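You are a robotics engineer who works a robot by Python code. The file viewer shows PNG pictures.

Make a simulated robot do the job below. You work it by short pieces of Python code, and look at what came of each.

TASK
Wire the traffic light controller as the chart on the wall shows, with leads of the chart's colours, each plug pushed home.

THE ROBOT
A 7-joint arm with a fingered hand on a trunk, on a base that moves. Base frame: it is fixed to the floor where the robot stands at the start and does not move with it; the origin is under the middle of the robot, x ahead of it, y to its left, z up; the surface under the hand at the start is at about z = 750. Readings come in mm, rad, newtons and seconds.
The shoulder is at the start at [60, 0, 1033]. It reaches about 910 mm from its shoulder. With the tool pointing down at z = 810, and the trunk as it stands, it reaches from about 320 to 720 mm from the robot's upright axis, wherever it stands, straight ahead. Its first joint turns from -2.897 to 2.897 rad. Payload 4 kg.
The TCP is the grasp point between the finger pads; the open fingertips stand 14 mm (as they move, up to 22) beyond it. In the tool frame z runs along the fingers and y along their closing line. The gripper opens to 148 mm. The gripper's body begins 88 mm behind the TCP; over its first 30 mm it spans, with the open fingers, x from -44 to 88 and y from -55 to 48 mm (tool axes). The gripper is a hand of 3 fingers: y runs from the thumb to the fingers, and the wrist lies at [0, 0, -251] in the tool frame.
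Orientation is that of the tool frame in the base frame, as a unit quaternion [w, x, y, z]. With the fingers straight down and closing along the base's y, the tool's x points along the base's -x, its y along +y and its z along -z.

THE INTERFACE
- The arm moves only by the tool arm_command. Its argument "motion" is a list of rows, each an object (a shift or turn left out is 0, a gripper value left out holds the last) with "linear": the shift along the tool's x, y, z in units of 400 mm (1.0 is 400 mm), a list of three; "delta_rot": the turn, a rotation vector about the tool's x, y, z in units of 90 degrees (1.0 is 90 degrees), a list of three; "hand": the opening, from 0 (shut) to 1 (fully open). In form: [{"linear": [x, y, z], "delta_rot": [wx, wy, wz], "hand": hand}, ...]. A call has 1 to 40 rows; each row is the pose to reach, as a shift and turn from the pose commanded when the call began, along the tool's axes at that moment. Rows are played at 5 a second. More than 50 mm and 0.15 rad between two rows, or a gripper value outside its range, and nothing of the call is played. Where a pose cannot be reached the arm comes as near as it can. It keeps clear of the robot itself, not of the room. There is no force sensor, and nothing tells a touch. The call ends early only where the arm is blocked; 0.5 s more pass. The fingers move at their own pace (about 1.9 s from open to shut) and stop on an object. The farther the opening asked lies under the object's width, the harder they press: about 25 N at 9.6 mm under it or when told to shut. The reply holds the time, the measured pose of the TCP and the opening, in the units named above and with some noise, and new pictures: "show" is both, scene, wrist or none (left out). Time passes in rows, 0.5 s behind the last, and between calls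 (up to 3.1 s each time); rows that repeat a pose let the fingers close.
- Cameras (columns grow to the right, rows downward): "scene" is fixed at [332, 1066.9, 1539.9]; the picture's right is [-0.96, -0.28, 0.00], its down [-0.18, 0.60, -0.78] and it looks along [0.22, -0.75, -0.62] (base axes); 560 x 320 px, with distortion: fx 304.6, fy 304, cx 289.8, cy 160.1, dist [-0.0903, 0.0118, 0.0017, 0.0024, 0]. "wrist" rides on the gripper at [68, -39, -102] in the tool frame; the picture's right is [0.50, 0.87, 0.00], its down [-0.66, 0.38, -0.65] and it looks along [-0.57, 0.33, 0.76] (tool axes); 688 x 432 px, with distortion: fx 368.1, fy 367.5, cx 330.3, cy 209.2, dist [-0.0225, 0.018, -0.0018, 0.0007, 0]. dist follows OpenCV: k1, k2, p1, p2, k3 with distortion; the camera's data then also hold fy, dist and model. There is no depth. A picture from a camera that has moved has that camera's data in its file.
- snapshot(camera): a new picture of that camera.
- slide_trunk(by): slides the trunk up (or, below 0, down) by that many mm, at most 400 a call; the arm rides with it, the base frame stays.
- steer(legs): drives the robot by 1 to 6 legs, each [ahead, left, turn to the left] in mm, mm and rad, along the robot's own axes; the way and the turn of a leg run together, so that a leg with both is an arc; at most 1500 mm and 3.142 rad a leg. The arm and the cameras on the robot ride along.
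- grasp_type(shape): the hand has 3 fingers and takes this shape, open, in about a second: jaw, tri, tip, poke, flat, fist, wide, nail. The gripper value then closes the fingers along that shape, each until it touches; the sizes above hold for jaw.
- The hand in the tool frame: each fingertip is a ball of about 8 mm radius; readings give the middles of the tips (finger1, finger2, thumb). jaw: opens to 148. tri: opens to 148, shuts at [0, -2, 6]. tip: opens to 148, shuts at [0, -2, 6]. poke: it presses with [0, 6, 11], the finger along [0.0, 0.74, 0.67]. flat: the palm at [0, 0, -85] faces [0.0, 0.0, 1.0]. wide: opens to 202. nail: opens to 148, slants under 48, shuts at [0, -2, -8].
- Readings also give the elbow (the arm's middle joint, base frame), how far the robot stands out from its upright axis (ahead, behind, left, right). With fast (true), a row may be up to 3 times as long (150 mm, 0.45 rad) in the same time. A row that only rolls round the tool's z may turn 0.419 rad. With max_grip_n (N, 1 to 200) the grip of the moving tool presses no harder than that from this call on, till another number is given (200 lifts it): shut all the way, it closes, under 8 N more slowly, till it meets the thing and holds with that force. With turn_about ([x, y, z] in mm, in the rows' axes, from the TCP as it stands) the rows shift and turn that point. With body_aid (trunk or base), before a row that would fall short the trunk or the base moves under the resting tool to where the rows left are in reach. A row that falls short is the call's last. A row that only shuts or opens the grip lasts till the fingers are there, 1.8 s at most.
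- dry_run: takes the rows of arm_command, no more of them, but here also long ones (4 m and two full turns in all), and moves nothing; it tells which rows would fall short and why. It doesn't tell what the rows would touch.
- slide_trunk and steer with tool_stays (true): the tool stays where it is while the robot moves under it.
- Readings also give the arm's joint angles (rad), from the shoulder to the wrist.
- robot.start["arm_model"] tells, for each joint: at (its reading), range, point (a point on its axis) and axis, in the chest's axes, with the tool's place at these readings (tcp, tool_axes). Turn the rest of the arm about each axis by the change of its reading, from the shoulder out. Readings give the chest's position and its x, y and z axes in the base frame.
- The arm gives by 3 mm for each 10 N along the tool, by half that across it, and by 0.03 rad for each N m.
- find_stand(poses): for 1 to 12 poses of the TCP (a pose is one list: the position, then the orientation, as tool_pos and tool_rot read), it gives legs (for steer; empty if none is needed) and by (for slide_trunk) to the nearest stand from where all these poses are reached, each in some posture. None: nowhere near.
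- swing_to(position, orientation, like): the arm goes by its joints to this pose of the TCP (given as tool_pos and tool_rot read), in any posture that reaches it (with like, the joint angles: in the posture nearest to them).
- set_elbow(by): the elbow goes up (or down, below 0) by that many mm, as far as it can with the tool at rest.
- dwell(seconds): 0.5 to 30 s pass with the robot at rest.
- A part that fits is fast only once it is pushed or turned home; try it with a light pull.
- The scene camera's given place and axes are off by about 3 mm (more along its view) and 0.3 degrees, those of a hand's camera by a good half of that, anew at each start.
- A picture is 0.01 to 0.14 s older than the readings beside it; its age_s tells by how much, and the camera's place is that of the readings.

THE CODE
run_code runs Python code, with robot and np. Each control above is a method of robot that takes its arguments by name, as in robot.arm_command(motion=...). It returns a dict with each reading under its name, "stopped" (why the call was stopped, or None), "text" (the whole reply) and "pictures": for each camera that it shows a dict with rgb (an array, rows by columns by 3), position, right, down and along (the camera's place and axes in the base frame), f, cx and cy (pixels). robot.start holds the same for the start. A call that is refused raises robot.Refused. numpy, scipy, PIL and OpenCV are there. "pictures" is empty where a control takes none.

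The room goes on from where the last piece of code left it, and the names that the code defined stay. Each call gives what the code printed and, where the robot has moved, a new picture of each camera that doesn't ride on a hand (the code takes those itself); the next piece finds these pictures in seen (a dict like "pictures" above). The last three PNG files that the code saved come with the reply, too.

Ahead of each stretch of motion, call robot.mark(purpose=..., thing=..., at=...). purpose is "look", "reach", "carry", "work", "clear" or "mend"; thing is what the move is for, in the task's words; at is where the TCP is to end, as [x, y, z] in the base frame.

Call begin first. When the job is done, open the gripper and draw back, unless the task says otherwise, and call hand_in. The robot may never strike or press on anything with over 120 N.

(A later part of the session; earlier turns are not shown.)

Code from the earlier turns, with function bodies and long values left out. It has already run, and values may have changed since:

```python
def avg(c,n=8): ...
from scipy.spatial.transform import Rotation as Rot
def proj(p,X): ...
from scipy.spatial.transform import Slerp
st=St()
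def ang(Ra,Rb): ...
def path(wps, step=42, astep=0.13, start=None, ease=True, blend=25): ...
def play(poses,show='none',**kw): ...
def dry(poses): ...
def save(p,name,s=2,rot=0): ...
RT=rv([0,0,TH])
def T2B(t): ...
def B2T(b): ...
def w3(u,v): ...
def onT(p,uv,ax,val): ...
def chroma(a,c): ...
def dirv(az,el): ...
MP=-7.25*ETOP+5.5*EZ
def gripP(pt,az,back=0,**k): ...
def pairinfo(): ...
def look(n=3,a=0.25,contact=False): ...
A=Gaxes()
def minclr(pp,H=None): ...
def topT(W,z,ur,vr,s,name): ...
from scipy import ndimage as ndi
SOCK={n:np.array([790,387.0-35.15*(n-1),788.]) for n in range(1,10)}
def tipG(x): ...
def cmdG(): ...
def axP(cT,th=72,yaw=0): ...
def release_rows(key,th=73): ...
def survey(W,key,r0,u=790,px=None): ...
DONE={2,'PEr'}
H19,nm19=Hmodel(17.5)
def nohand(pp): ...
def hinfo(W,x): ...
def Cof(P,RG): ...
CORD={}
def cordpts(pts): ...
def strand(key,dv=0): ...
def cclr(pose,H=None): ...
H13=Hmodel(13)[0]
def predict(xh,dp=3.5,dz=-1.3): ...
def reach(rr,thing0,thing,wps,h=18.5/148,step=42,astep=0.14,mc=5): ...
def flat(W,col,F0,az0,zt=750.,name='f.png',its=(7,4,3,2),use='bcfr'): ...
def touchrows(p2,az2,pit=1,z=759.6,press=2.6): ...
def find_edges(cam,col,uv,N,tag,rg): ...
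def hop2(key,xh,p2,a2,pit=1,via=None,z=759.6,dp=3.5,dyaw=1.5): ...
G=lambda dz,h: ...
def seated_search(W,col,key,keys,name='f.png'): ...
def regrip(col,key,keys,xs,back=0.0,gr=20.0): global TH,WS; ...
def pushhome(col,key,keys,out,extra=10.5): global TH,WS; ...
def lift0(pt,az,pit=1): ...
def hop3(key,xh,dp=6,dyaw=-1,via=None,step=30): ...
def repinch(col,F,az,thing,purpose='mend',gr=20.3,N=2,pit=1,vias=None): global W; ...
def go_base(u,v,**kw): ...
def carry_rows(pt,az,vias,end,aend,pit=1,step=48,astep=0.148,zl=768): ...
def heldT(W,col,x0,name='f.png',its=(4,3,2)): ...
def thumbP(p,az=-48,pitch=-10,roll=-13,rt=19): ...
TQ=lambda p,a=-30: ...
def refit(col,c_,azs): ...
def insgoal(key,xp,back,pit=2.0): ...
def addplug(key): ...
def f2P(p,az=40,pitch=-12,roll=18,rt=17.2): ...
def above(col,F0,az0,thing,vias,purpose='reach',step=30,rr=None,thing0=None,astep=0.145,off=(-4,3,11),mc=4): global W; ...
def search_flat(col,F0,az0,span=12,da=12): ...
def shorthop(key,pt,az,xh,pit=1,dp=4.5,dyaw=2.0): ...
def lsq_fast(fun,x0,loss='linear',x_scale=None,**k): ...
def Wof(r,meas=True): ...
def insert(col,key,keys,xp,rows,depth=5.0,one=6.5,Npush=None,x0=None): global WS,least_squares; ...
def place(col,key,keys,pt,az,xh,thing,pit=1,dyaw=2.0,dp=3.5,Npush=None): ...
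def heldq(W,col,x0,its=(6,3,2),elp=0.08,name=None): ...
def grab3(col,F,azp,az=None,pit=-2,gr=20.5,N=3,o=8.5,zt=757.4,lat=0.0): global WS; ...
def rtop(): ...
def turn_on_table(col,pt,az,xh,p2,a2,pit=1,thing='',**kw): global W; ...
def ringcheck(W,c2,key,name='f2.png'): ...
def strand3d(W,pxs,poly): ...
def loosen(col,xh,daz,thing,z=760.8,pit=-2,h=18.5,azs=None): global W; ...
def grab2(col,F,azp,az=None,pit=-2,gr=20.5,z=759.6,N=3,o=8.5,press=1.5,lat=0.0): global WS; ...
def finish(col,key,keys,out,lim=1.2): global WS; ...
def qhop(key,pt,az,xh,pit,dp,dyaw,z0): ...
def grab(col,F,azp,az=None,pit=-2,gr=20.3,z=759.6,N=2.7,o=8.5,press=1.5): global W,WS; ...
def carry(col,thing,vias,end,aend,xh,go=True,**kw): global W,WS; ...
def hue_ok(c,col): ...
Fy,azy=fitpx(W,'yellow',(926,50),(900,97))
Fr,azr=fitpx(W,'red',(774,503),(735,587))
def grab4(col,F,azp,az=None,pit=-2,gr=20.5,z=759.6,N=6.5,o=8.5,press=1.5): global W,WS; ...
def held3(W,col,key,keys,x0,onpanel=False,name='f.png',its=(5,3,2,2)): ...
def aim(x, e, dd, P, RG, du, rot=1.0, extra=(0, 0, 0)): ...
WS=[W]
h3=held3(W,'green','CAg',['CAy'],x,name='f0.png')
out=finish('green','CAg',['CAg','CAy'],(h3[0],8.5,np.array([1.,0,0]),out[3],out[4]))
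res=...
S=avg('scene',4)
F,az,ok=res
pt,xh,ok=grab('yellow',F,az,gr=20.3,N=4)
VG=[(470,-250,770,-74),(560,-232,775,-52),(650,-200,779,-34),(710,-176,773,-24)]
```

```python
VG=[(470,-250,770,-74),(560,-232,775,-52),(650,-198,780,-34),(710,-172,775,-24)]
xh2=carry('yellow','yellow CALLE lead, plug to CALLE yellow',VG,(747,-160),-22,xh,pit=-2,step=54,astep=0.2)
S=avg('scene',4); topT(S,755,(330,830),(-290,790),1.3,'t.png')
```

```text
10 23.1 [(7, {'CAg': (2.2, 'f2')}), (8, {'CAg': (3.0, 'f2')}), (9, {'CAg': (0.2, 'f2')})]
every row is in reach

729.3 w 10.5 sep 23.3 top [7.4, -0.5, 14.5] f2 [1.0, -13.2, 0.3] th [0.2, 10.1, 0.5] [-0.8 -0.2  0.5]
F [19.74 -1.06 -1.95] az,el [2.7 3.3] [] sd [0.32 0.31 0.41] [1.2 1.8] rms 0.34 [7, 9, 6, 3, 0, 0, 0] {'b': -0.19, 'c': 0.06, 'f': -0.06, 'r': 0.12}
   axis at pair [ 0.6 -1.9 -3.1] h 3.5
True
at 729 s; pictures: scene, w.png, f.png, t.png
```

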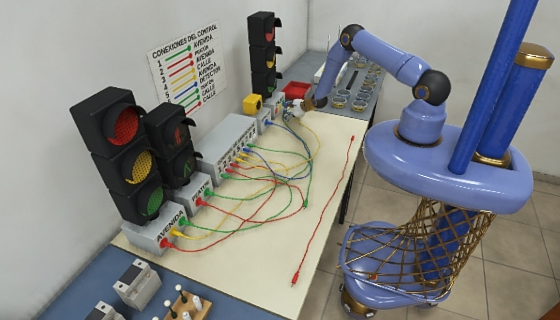

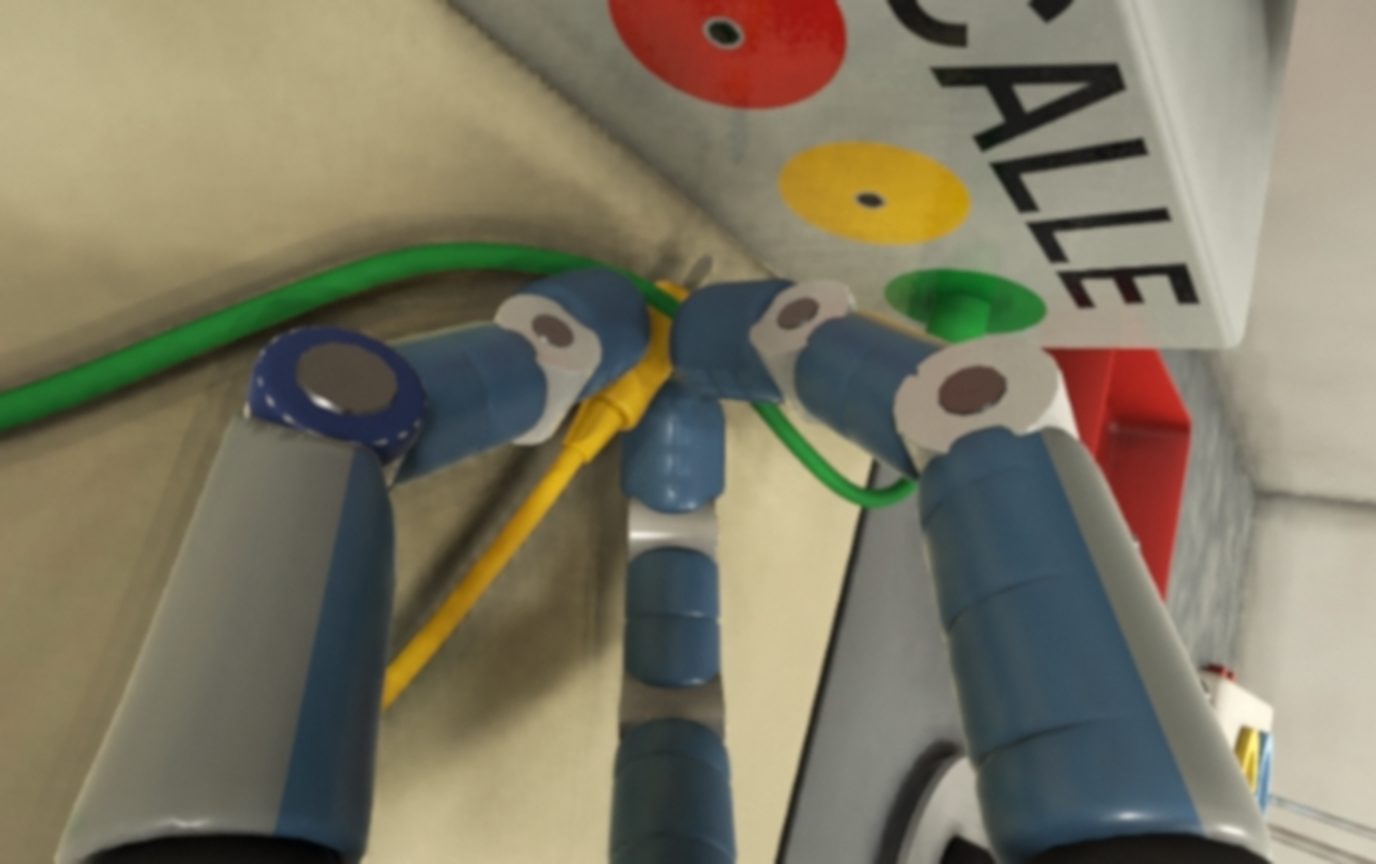

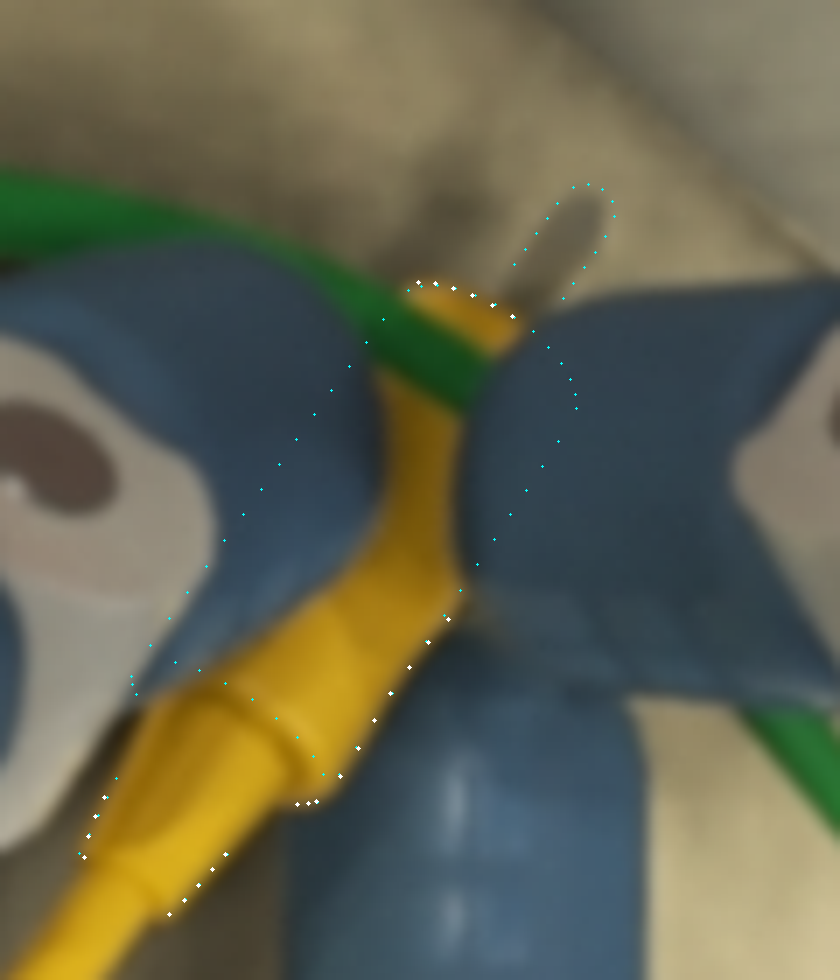

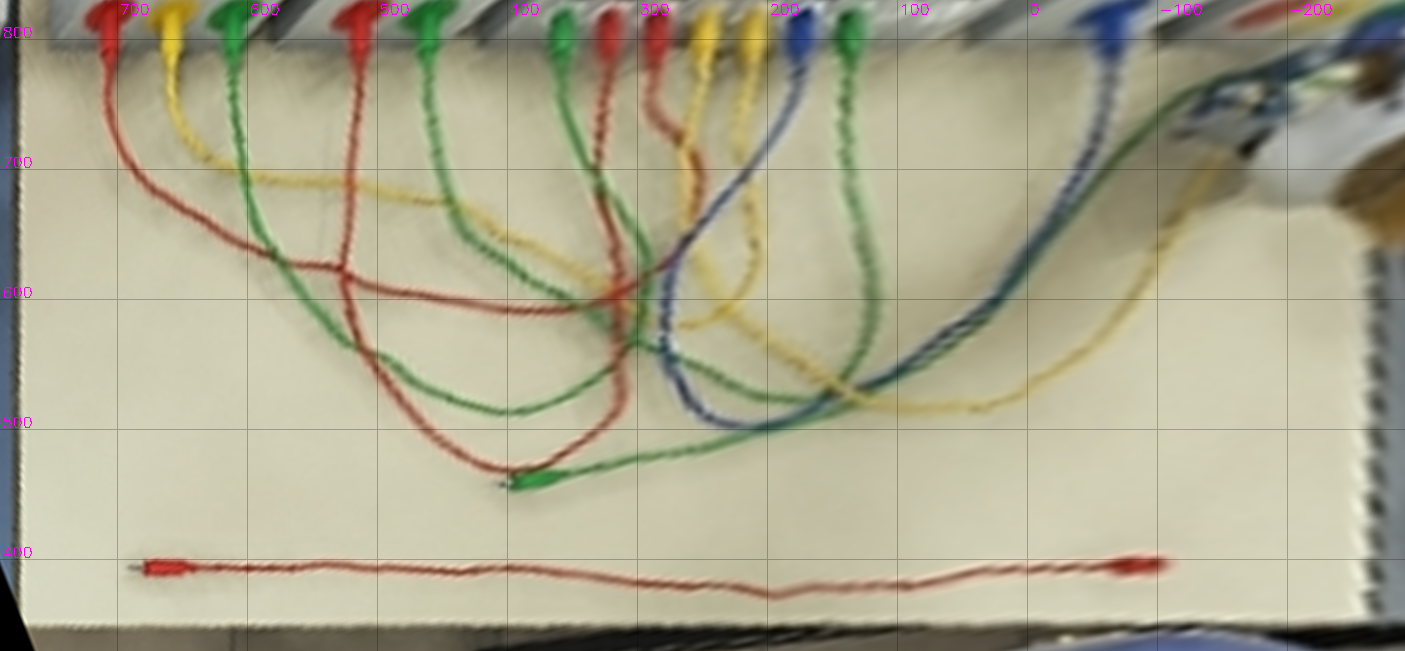

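```python
rows=nohand(path([gripP([722,-152,761.2],-22,pitch=-2),gripP([672,-136,760.3],-20,pitch=-2)],step=26,astep=0.14,ease=False,blend=8))
print(len(rows),dry(rows)[:22])
robot.mark(purpose='mend',thing='yellow CALLE lead, plug under the green cord',at=rows[-1][0].round(0).tolist())
r=play(rows); W=look(2); save(W,'w.png',2); print(r['time_s'],pairinfo()); xh3,ok=heldq(W,'yellow',xh2,its=(7,4,2),name='f.png'); hinfo(W,xh3)
S=avg('scene',4); topT(S,755,(330,830),(-290,790),1.3,'t.png')
```

```text
4 every row is in reach

730.8 w 10.0 sep 25.0 top [8.1, -1.1, 14.5] f2 [1.0, -13.2, 0.3] th [1.0, 11.8, 0.3]
F [19.78 -1.24 -2.07] az,el [1.2 2. ] [] sd [0.3  0.23 0.36] [0.9 1.5] rms 0.22 [8, 10, 6, 3, 0, 0, 0] {'b': 0.01, 'c': -0.15, 'f': 0.02, 'r': 0.14}
   axis at pair [ 1.  -1.6 -2.7] h 3.0
at 731 s; pictures: scene, w.png, f.png, t.png
```

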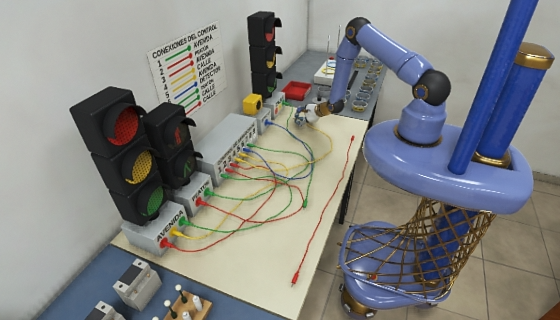

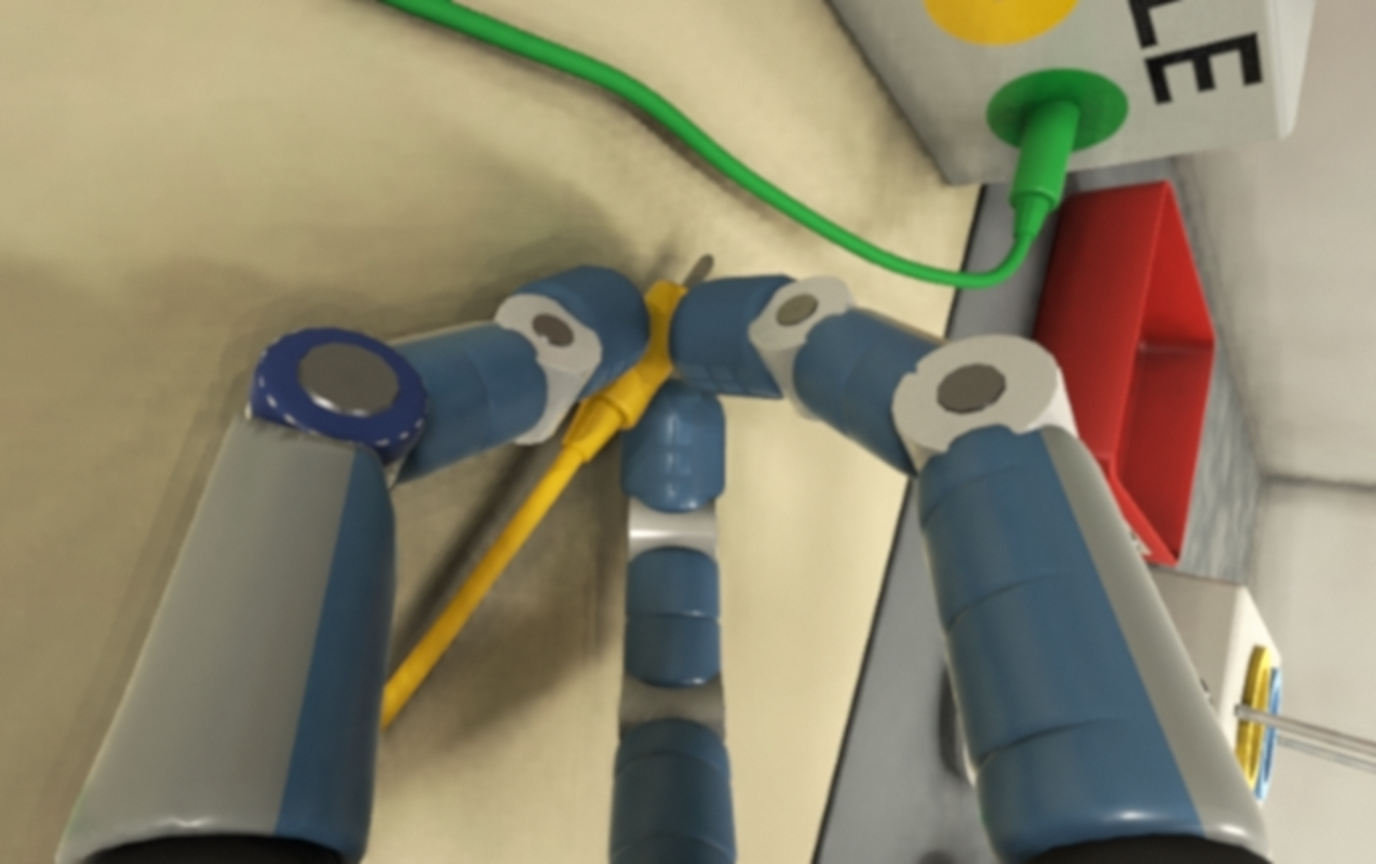

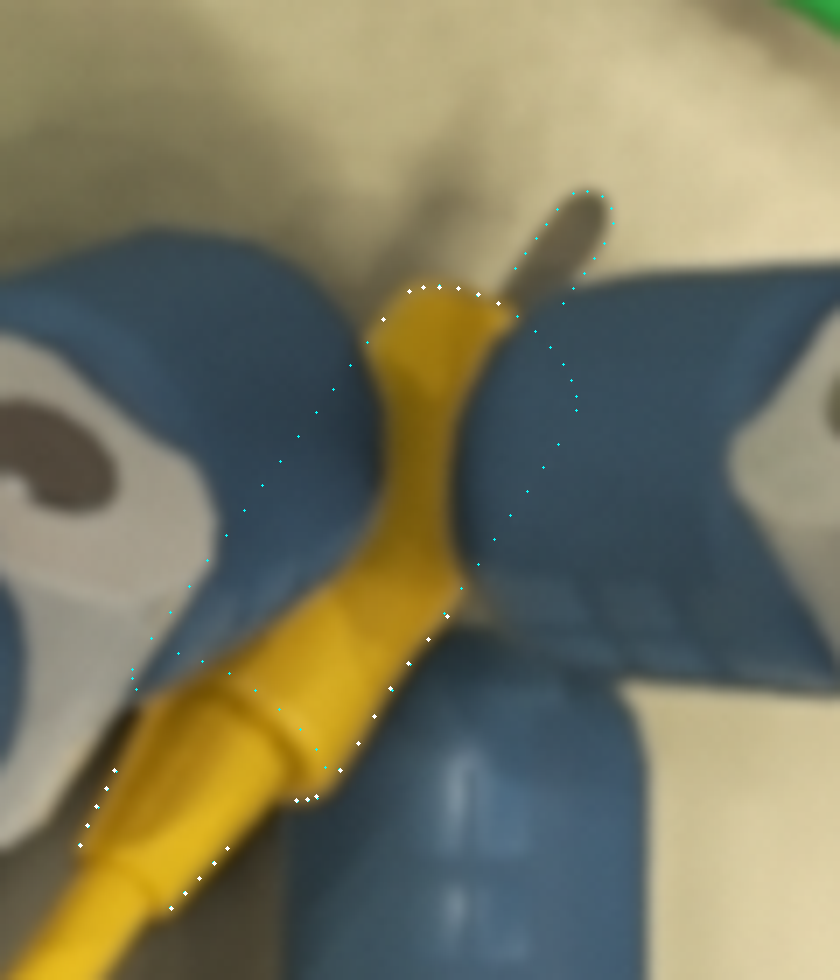

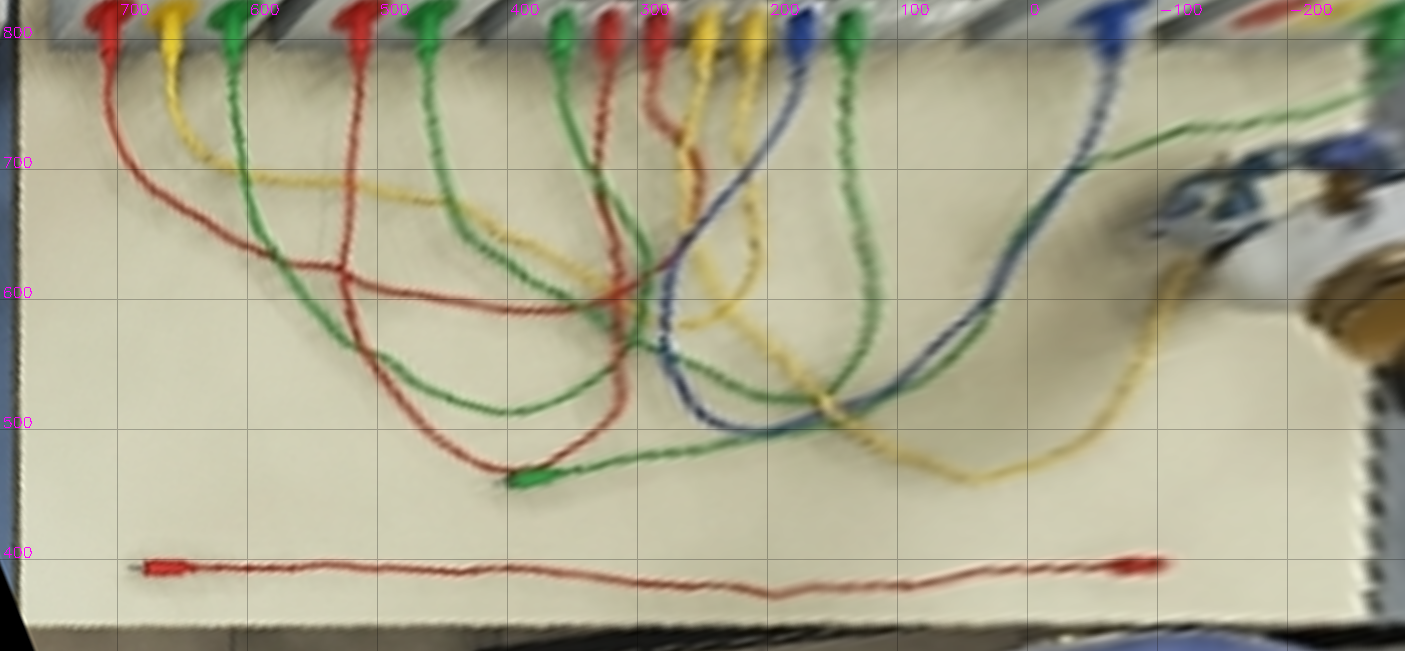

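```python
W=look(3); xh3,ok=heldq(W,'yellow',xh3,its=(4,2),name='f.png'); hinfo(W,xh3)
S=avg('scene',6)
px=[(430,8),(530,47),(620,85),(700,140),(780,200),(860,250),(930,277),(985,282),(1015,262),(1026,236)]
# triangulate with the scene view: take the height at which the scene picture is greenest
def strand_tri(W,S,px,col,zs=np.arange(752,792,0.5)):
    out=[]
    for p in px:
        X=np.array([onT(W,[w3(*p)],2,z)[0] for z in zs]); uv=proj(S,X@RT.T)
        im=chroma(S['rgb'].astype(float),col); v=ndi.map_coordinates(im,[uv[:,1],uv[:,0]],order=1); out.append(X[np.argmax(ndi.gaussian_filter1d(v,3))])
    return np.array(out)
print(strand_tri(W,S,px,'green').round(0))
print(onT(W,[w3(*p) for p in px],0,727).round(0))
print(onT(W,[w3(*p) for p in px[:4]],2,752.5).round(0))
```

```text
F [19.78 -1.28 -2.1 ] az,el [1.  1.8] [] sd [0.31 0.24 0.36] [0.9 1.5] rms 0.24 [8, 10, 6, 3, 0, 0, 0] {'b': 0.02, 'c': -0.14, 'f': 0.01, 'r': 0.1}
   axis at pair [ 1.  -1.6 -2.7] h 3.0
[[ 709.  -82.  752.]
 [ 716.  -99.  752.]
 [ 723. -118.  752.]
 [ 728. -140.  752.]
 [ 732. -170.  752.]
 [ 740. -207.  752.]
 [ 753. -247.  753.]
 [ 774. -288.  752.]
 [ 755. -245.  779.]
 [ 773. -259.  774.]]
[[ 727.  -90.  724.]
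 [ 727. -105.  737.]
 [ 727. -120.  747.]
 [ 727. -140.  753.]
 [ 727. -163.  758.]
 [ 727. -187.  766.]
 [ 727. -201.  778.]
 [ 727. -205.  790.]
 [ 727. -197.  799.]
 [ 727. -187.  804.]]
[[ 709.  -82.  752.]
 [ 716.  -98.  752.]
 [ 723. -117.  752.]
 [ 727. -140.  752.]]
at 731 s; pictures: f.png
```

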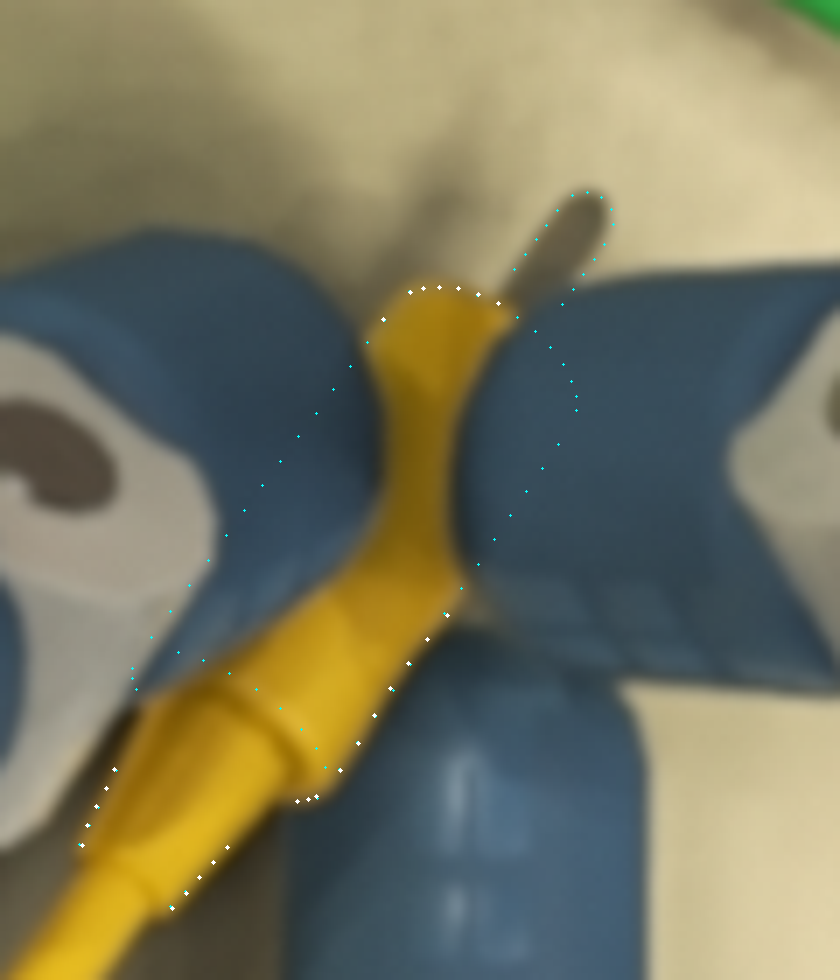

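```python
CORD['CAg']=cordpts([[752,-224,788],[745,-223,787],[736,-218,784],[731,-207,776],[729,-190,765],[728,-165,757],[727,-140,753],[723,-118,752],[709,-82,752],[690,-40,752]])
LIFT=(1.12,0.06); NMIN=0
def qhop(key,pt,az,xh,pit,dp,dyaw,z0):
    xp=predict(xh,dp=dp,dz=-0.8); xp[1]+=xp[0]*np.radians(dyaw); xp[3]+=np.radians(dyaw)
    goal=insgoal(key,xp,6.5,pit=1.0); P1=B2T(goal[0]+goal[1]@MP); P0=np.array([pt[0],pt[1],z0]); R0=gripP(P0,az,pitch=pit)[1]
    sl=Slerp([0,1],Rot.from_matrix(np.array([R0,goal[1]]))); rows=[]
    dist=np.linalg.norm((P1-P0)[:2]); turn=np.degrees(ang(R0,goal[1]))
    n=int(max(NMIN,5 if dist<45 else 6 if dist<110 else 7 if dist<230 else 8 if dist<300 else 9, 5 if turn<40 else 6 if turn<55 else 7 if turn<75 else 8))
    ss=lambda t:np.clip(t,0,1)**2*(3-2*np.clip(t,0,1)); pc=[]
    for i in range(1,n+1):
        t=(i-0.55)/(n-1.1); fxy=ss(t); fz=max(0.09,ss(t*LIFT[0]+LIFT[1])); fa=ss(t*1.04+0.02)
        R=sl(fa).as_matrix(); P=P0+(P1-P0)*[fxy,fxy,fz]; tip=P+RT.T@R@A@tipG(xh)
        if tip[0]>784.0: P[0]-=tip[0]-784.0
        rows.append((T2B(P)-R@MP,R,None))
    allc=np.vstack(list(CORD.values())); prev=(T2B(P0)-R0@MP,R0)
    for q in rows:
        m=1e9
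        for s_ in (0.25,0.5,0.75,1):
            p=prev[0]+(q[0]-prev[0])*s_; R=q[1] if s_>0.5 else prev[1]; X=np.array([B2T(p+R@(MP+A@(xh[:3]+k*dirv(xh[3],xh[4])))) for k in (14,7,0,-10,-20)]); rr_=np.array([2,2,6,6,6])
            m=min(m,(np.linalg.norm(X[:,None]-allc[None],axis=2).min(1)-rr_-2).min())
        pc.append(round(float(m),1)); prev=q
    print(len(rows),'clr',minclr(rows,H13),'turn',round(float(turn),1),'dist',round(dist),[cclr(q,H13) for q in rows],'plug-cord',pc,dry(rows)[:22])
    return rows,xp,goal
pt=np.array([672,-136,760.3]); az=-20; xh=xh3
LIFT=(1.7,0.12)
for PYAW in (0,-3): rows,xp,goal=qhop('CAy',pt,az,xh,-2,2.0,-0.5,cmdG()[0][2])
print([B2T(q[0]+q[1]@MP).round(0).tolist() for q in rows])
```

```text
6 clr 18.9 turn 19.5 dist 88 [{}, {}, {}, {}, {'CAg': (11.3, 'f2')}, {'CAg': (10.6, 'f2')}] plug-cord [19.8, 18.0, 21.2, 21.3, 21.6, 25.0] every row is in reach

6 clr 18.7 turn 16.5 dist 87 [{}, {}, {}, {}, {}, {}] plug-cord [19.9, 18.0, 21.2, 21.8, 22.0, 25.5] every row is in reach

[[674.0, -137.0, 767.0], [688.0, -144.0, 782.0], [711.0, -155.0, 791.0], [734.0, -166.0, 792.0], [748.0, -174.0, 792.0], [750.0, -175.0, 792.0]]
at 731 s; pictures: scene
```

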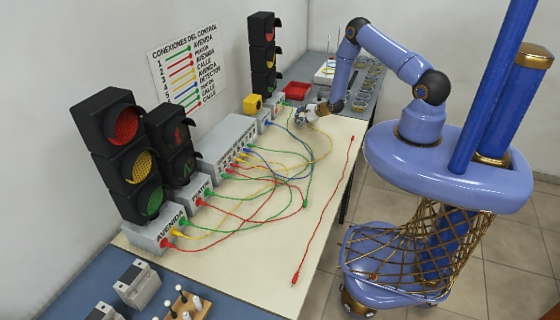

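```python
PYAW=-2
out=place('yellow','CAy',['CAy'],pt,az,xh,'yellow CALLE lead, plug to CALLE yellow',pit=-2,dyaw=-0.5,dp=2.0)
```

```text
6 clr 18.8 turn 17.5 dist 87 [{}, {}, {}, {}, {}, {'CAg': (11.6, 'f2')}] plug-cord [19.9, 18.0, 21.2, 21.7, 21.8, 25.3] every row is in reach

732.2 w 10.2 sep 23.5 top [7.0, -0.1, 14.3] f2 [1.0, -13.2, 0.3] th [0.4, 10.3, 1.0]
F [20.61 -1.82 -1.97] az,el [0.9 3.3] [] sd [0.31 0.25 0.39] [1.  1.5] rms 0.28 [8, 8, 6, 3, 0, 0, 0] {'b': 0.1, 'c': 0.3, 'f': -0.01, 'r': -0.4}
   axis at pair [ 0.7 -2.1 -3.1] h 3.7
holes ['CAy'] rings {'CAy': 26} shift [-0.09  0.78 -1.56] rot [1.8 0.4 1.3] [] rms 0.44
tip rel socket [-3.94 -1.08 -0.64] plug yaw,pitch [-1.5  0.5]
drift [-0.  0.]
733.1 w 10.0 sep 23.5 top [7.7, 0.6, 14.5] f2 [1.0, -13.2, 0.3] th [0.4, 10.3, 1.0]
start 20.6 (10, 5, 0)
holes [] rings {'CAy': 20} shift [ 0.02  0.18 -1.24] rot [1.  0.6 0.6] [] rms 0.4
F [20.48 -2.41 -2.95] az,el [0.2 4.6] [] sd [0.66 0.39 0.42] [1.6 2.5] rms 0.24 [8, 7, 5, 3, 0, 0, 0] {'b': -0.02, 'c': 0.06, 'f': -0.07, 'r': -0.27}
GAP 10.87 yaw,pitch [-2.4  1.8] pair mid - axis [0.  1.  5.2] pair rel socket [-30.4   2.5   4.1]
lag [-0.19 -0.19 -0.22]
at 733 s; pictures: scene, m.png, w.png, f.png
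```

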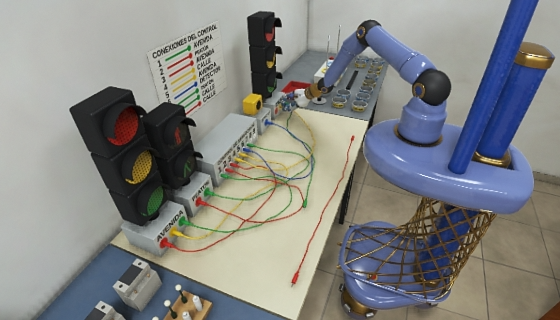

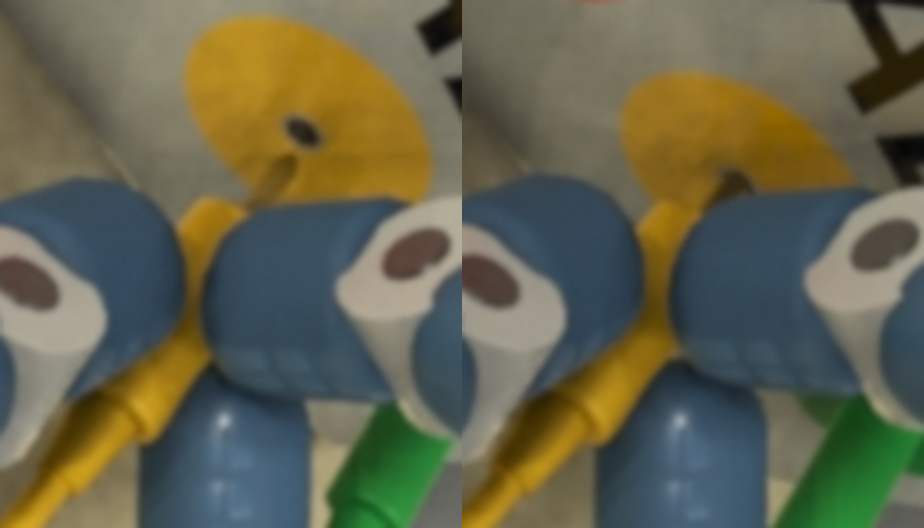

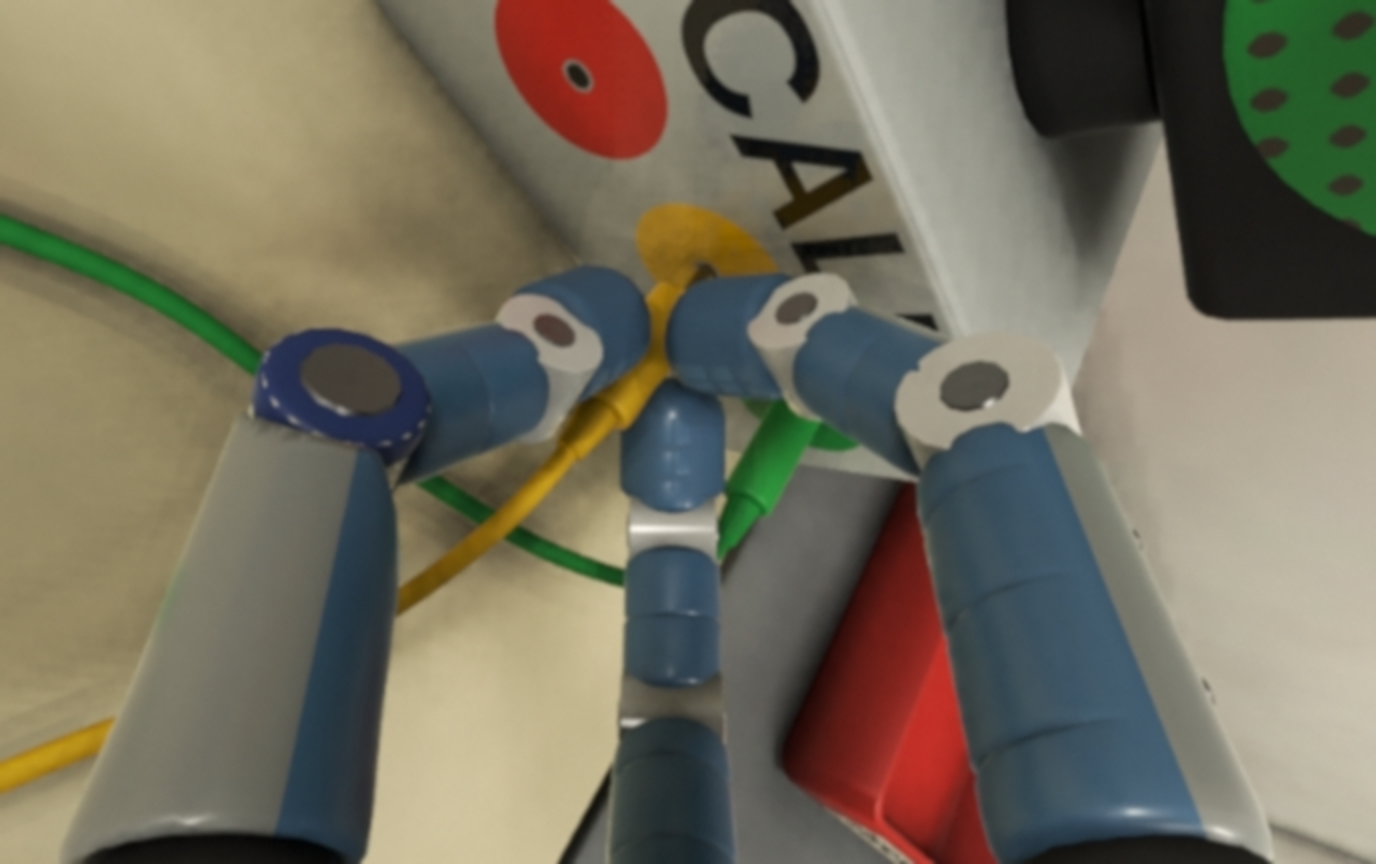

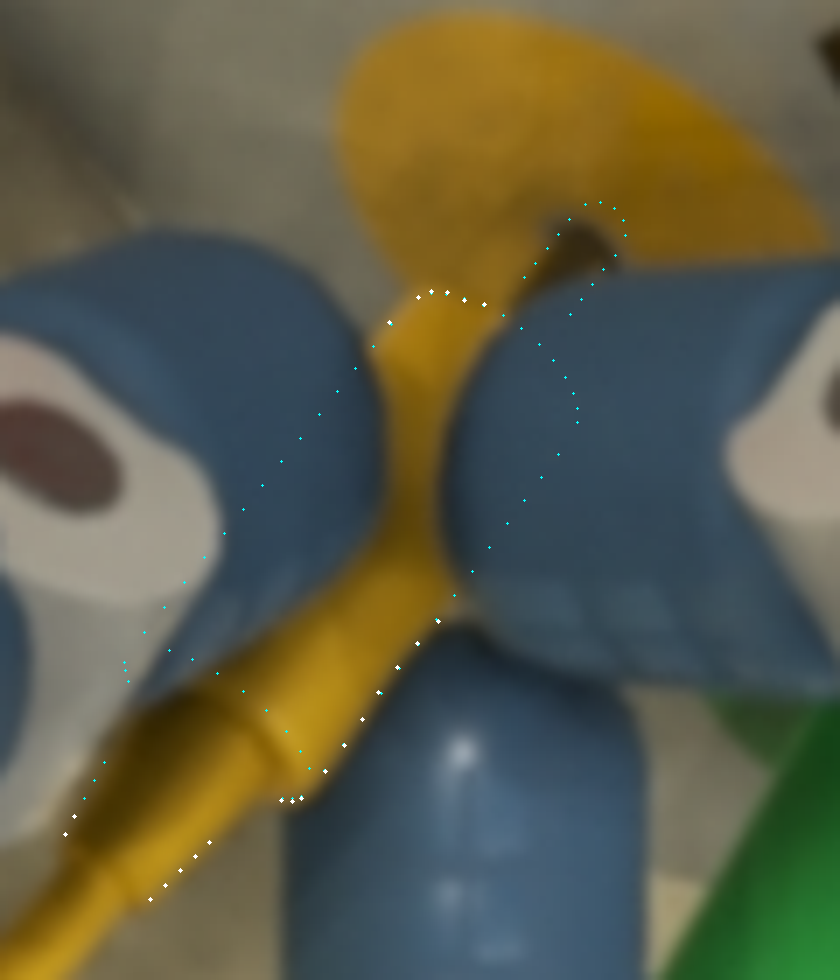

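```python
cr_,r_=survey(look(2),'CAr',17.15,px=np.array(w3(578,76)))
for yb in (-8,-5,-2,0,3):
    for du in (-31,-19):
        q=axP(SOCK['CAy']+[du,1,-2],74,yb); print(yb,du,minclr([q],H19 if du<-25 else H13),cclr(q,H19 if du<-25 else H13))
```

```text
CAr [ 790.   -133.01  789.23] r 17.06 26 rms 0.79 cam [ 703.4 -104.1  893. ]
-8 -31 17.7 {'CAg': (-6.7, 'f2')}
-8 -19 7.0 {'CAg': (-6.8, 'f2')}
-5 -31 16.7 {'CAg': (-7.9, 'f2')}
-5 -19 6.9 {'CAg': (-8.8, 'f2')}
-2 -31 15.4 {'CAg': (-9.4, 'f2')}
-2 -19 6.9 {'CAg': (-9.8, 'f2')}
0 -31 14.4 {'CAg': (-10.7, 'f2')}
0 -19 6.9 {'CAg': (-10.9, 'f2')}
3 -31 13.1 {'CAg': (-10.1, 'f2')}
3 -19 6.9 {'CAg': (-11.0, 'f2')}
at 733 s; pictures: none, as the robot has not moved
```

```python
SOCK['CAr']=np.array([790,-133.0,788.5])
YB=-5; robot.mark(purpose='work',thing='yellow CALLE lead, plug at CALLE yellow',at=st.p.round(0).tolist())
out=regrip('yellow','CAy',['CAy','CAr'],out[0]); save(WS[-1],'w.png',2)
```

```text
734.5 w 20.6 sep 32.2 top [14.7, 0.1, 20.5] f2 [-0.3, -15.8, -1.8] th [-0.9, 16.4, -2.0]
holes ['CAr'] rings {'CAy': 15, 'CAr': 26} shift [-0.71  0.95  0.07] rot [ 0.7  0.8 -0.8] [] rms 0.63
F [19.26 -1.93 -4.01] az,el [-2.7  6.8] [] sd [0.34 0.2  0.24] [0.8 1.4] rms 0.36 [18, 10, 13, 6, 0, 0, 0] {'b': 0.06, 'c': 0.02, 'f': -0.05, 'r': -0.58}
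GAP 11.52 yaw,pitch [-5.3  4.1] pair mid - axis [-0.   1.3  4.5] pair rel socket [-31.1   4.6   2.1]
off [ 0.47  0.19 -0.01]
737.0 w 5.9 sep 18.5 top [11.8, -1.2, 16.6] f2 [3.0, -9.9, 0.9] th [1.6, 8.5, 1.1]
holes ['CAr'] rings {'CAy': 23, 'CAr': 23} shift [-0.09  1.06 -0.15] rot [ 1.1 -2.1 -1.7] [] rms 0.47
F [24.02  0.28  1.53] az,el [  5.5 -13.9] [] sd [0.7  0.34 0.54] [1.7 1.6] rms 0.36 [5, 10, 9, 4, 0, 0, 0] {'b': -0.32, 'c': -0.15, 'f': -0.1, 'r': -0.7}
GAP 11.23 yaw,pitch [-2.8  6.3] pair mid - axis [ 0.   1.1 -5.9] pair rel socket [-31.3   3.   -9.2]
C rel socket [-30.86   3.65  -4.05] lag [ 0.78  0.85 -0.59]
at 737 s; pictures: scene, f.png, w.png
```

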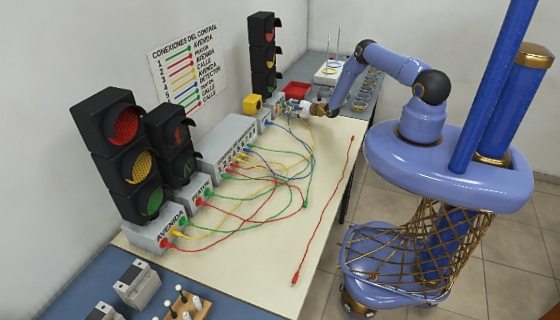

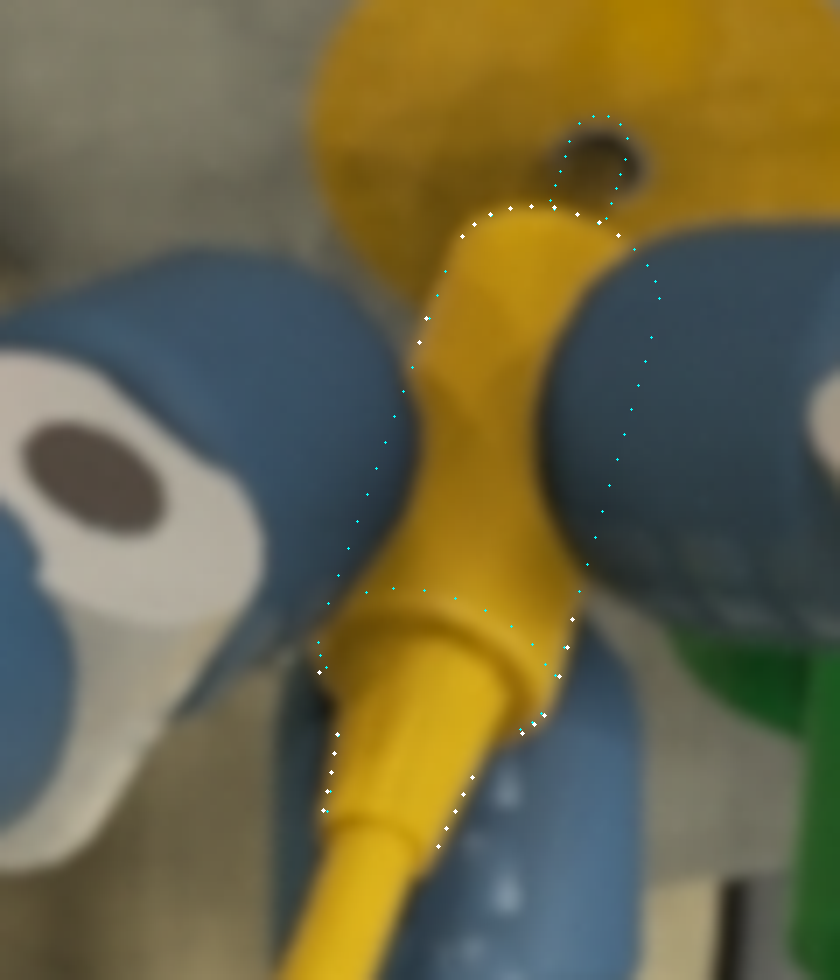

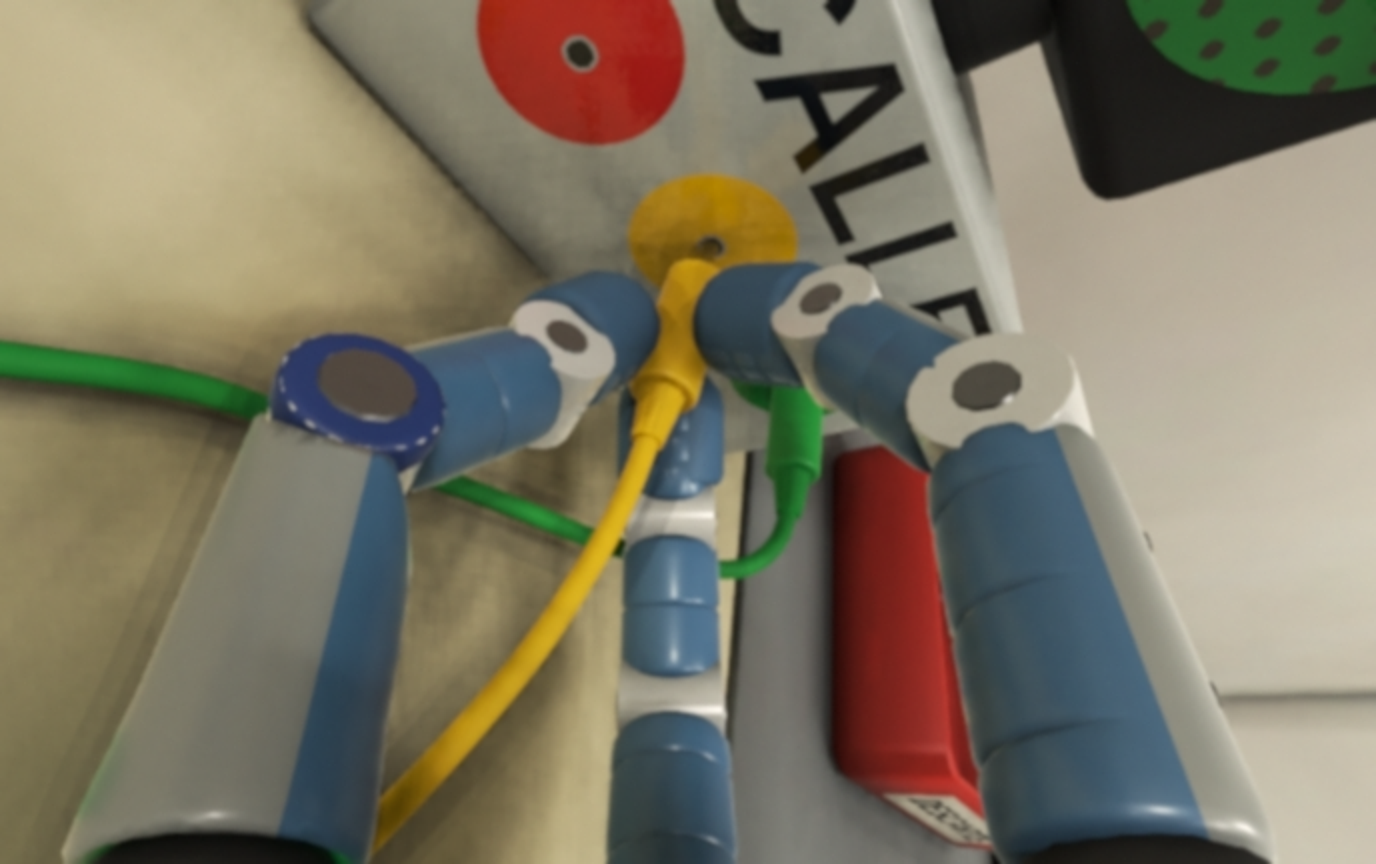

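```python
out=finish('yellow','CAy',['CAy','CAr'],out)
```

```text
738.5 w 6.0 sep 17.1 top [11.8, -1.2, 16.6] f2 [2.2, -8.5, 2.0] th [1.6, 8.5, 1.1]
holes ['CAr'] rings {'CAy': 15, 'CAr': 25} shift [ 0.57  0.46 -1.24] rot [ 1.7  0.  -1.6] [] rms 0.53
holes ['CAr'] rings {'CAy': 15, 'CAr': 25} shift [ 0.57  0.46 -1.24] rot [ 1.7  0.  -1.6] [] rms 0.53
F [22.1   1.48  1.9 ] az,el [  7.8 -14.6] [] sd [0.32 0.15 0.21] [1.1 1.1] rms 0.39 [5, 10, 9, 6, 0, 0, 0] {'b': -0.54, 'c': 0.06, 'f': -0.08, 'r': -0.56}
GAP 0.55 yaw,pitch [2.4 2.3] pair mid - axis [-0.   1.3 -5.6] pair rel socket [-19.8   0.4  -6.1]
C rel socket [-18.6    0.29  -1.43] lag [-8.7   0.25 -0.81]
739.4 w 5.6 sep 17.1 top [11.8, -1.2, 16.6] f2 [2.2, -8.5, 2.0] th [1.6, 8.5, 1.1]
holes ['CAr'] rings {'CAy': 15, 'CAr': 25} shift [ 0.24  0.73 -0.15] rot [ 0.4 -0.7 -1.3] [] rms 0.51
holes ['CAr'] rings {'CAy': 15, 'CAr': 25} shift [ 0.24  0.73 -0.15] rot [ 0.4 -0.7 -1.3] [] rms 0.51
F [23.53  0.95  1.13] az,el [  6.9 -15.4] [] sd [0.25 0.12 0.17] [0.9 0.9] rms 0.33 [3, 10, 9, 5, 0, 0, 0] {'b': -0.43, 'c': 0.1, 'f': -0.07, 'r': -0.48}
GAP 0.36 yaw,pitch [1.6 1.6] pair mid - axis [-0.   1.7 -5.5] pair rel socket [-21.1   1.   -5.9]
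C rel socket [-19.93   0.84  -1.18] lag [ 1.69  0.9  -1.15]
t 739.4 pos [745.3, -242.7, 788.5] err [ 0.6 -0.3 -1.6] rerr [-0.002 -0.002  0.   ] w 5.6 tips [[10.8, 7.6, 6.0], [-8.0, 5.2, 6.2], [-0.4, -10.1, 6.2]] q [0.796, 1.428, 0.202, 1.41, -0.738, -0.915, 1.1] base [100.7, 124.8, -0.089]
at 739 s; pictures: scene, f.png, m.png
```

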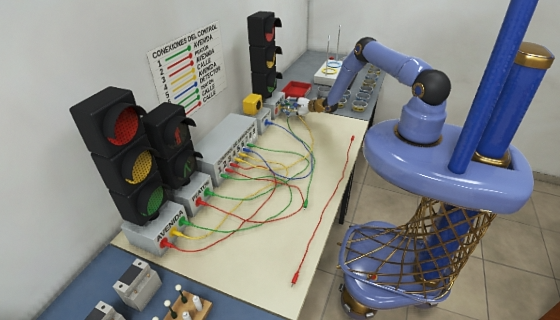

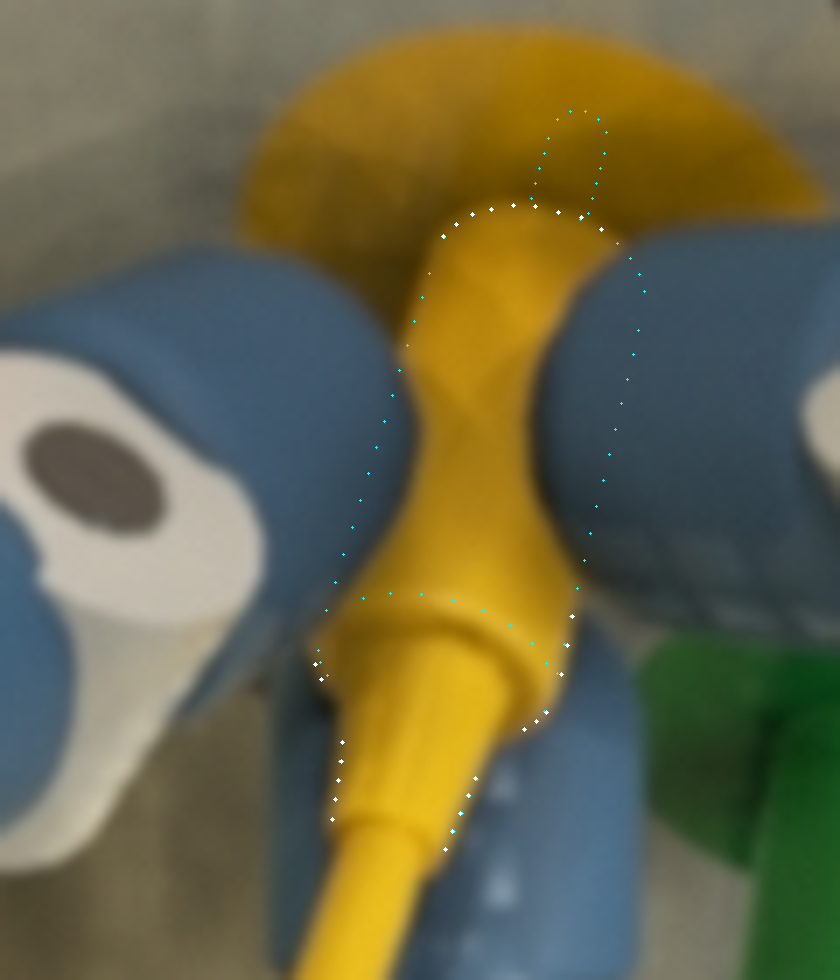

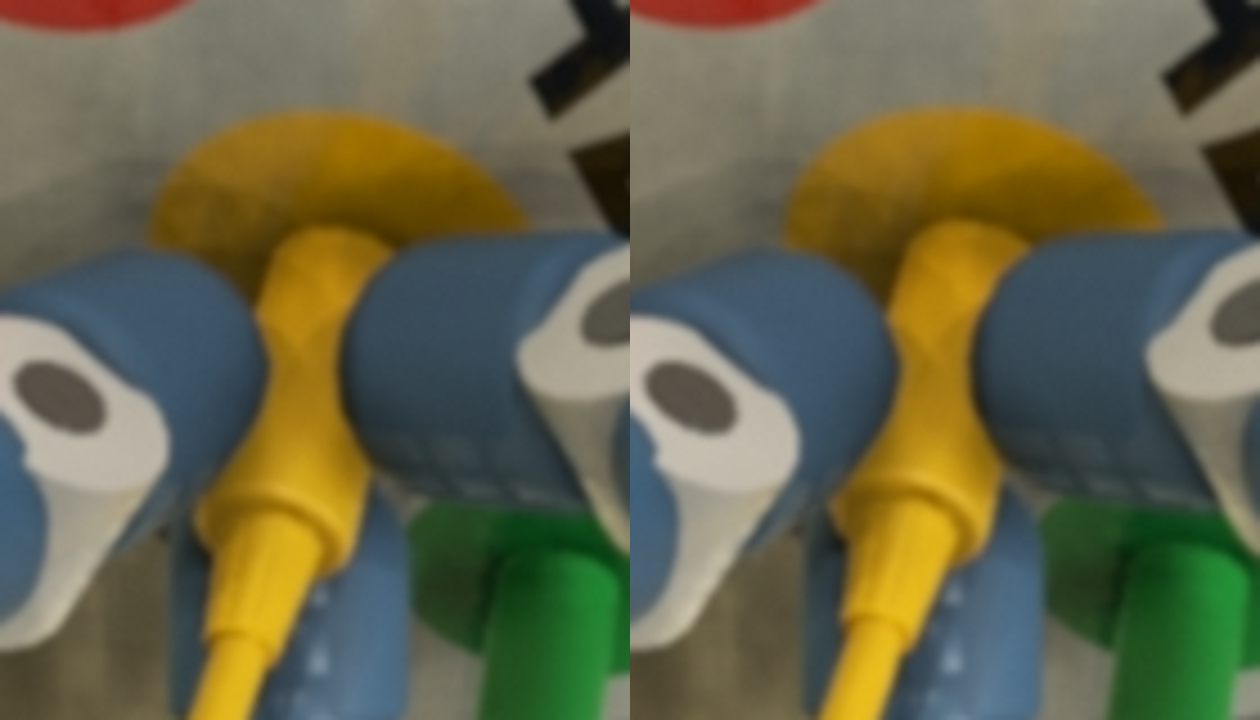

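```python
DONE.add('CAy'); addplug('CAy'); CORD['CAy']=strand('CAy',35); CORD.pop('CAg')
res=above('red',Fr,azr,'red CALLE lead, right plug',[gripP([660,-155,830],-18,pitch=0),gripP([480,-80,812],-66,pitch=1)],step=44,rr=release_rows('CAy',73),thing0='yellow CALLE lead, plug at CALLE yellow',off=(-6,5,13))
print(res); S=avg('scene',4); topT(S,755,(330,830),(-290,790),1.3,'t.png')
```

```text
13 clr 21.6 [] every row is in reach

t 744.5 pos [389.1, -101.1, 781.2] err [ 1.   1.6 -0.5] rerr [-0.004 -0.003 -0.002] w 18.1 tips [[15.1, 9.9, 5.8], [-15.4, 9.5, 5.7], [0.7, -17.9, 5.5]] q [0.396, 1.267, 0.367, 2.314, 1.243, -1.459, 1.356] base [100.4, 124.9, -0.089]
[0.5 1.4 0.4]
start 27.1 [390.8 -95.9 756. ] -89.3
red F [390.4 -97.4 756. ] az -88.9 rms 0.36 [15, 10, 13, 3, 0, 0, 0]
(array([390.35962577, -97.42038525, 756.03018185]), np.float64(-88.91336675046692), True)
at 745 s; pictures: scene, w.png, f.png, t.png
```

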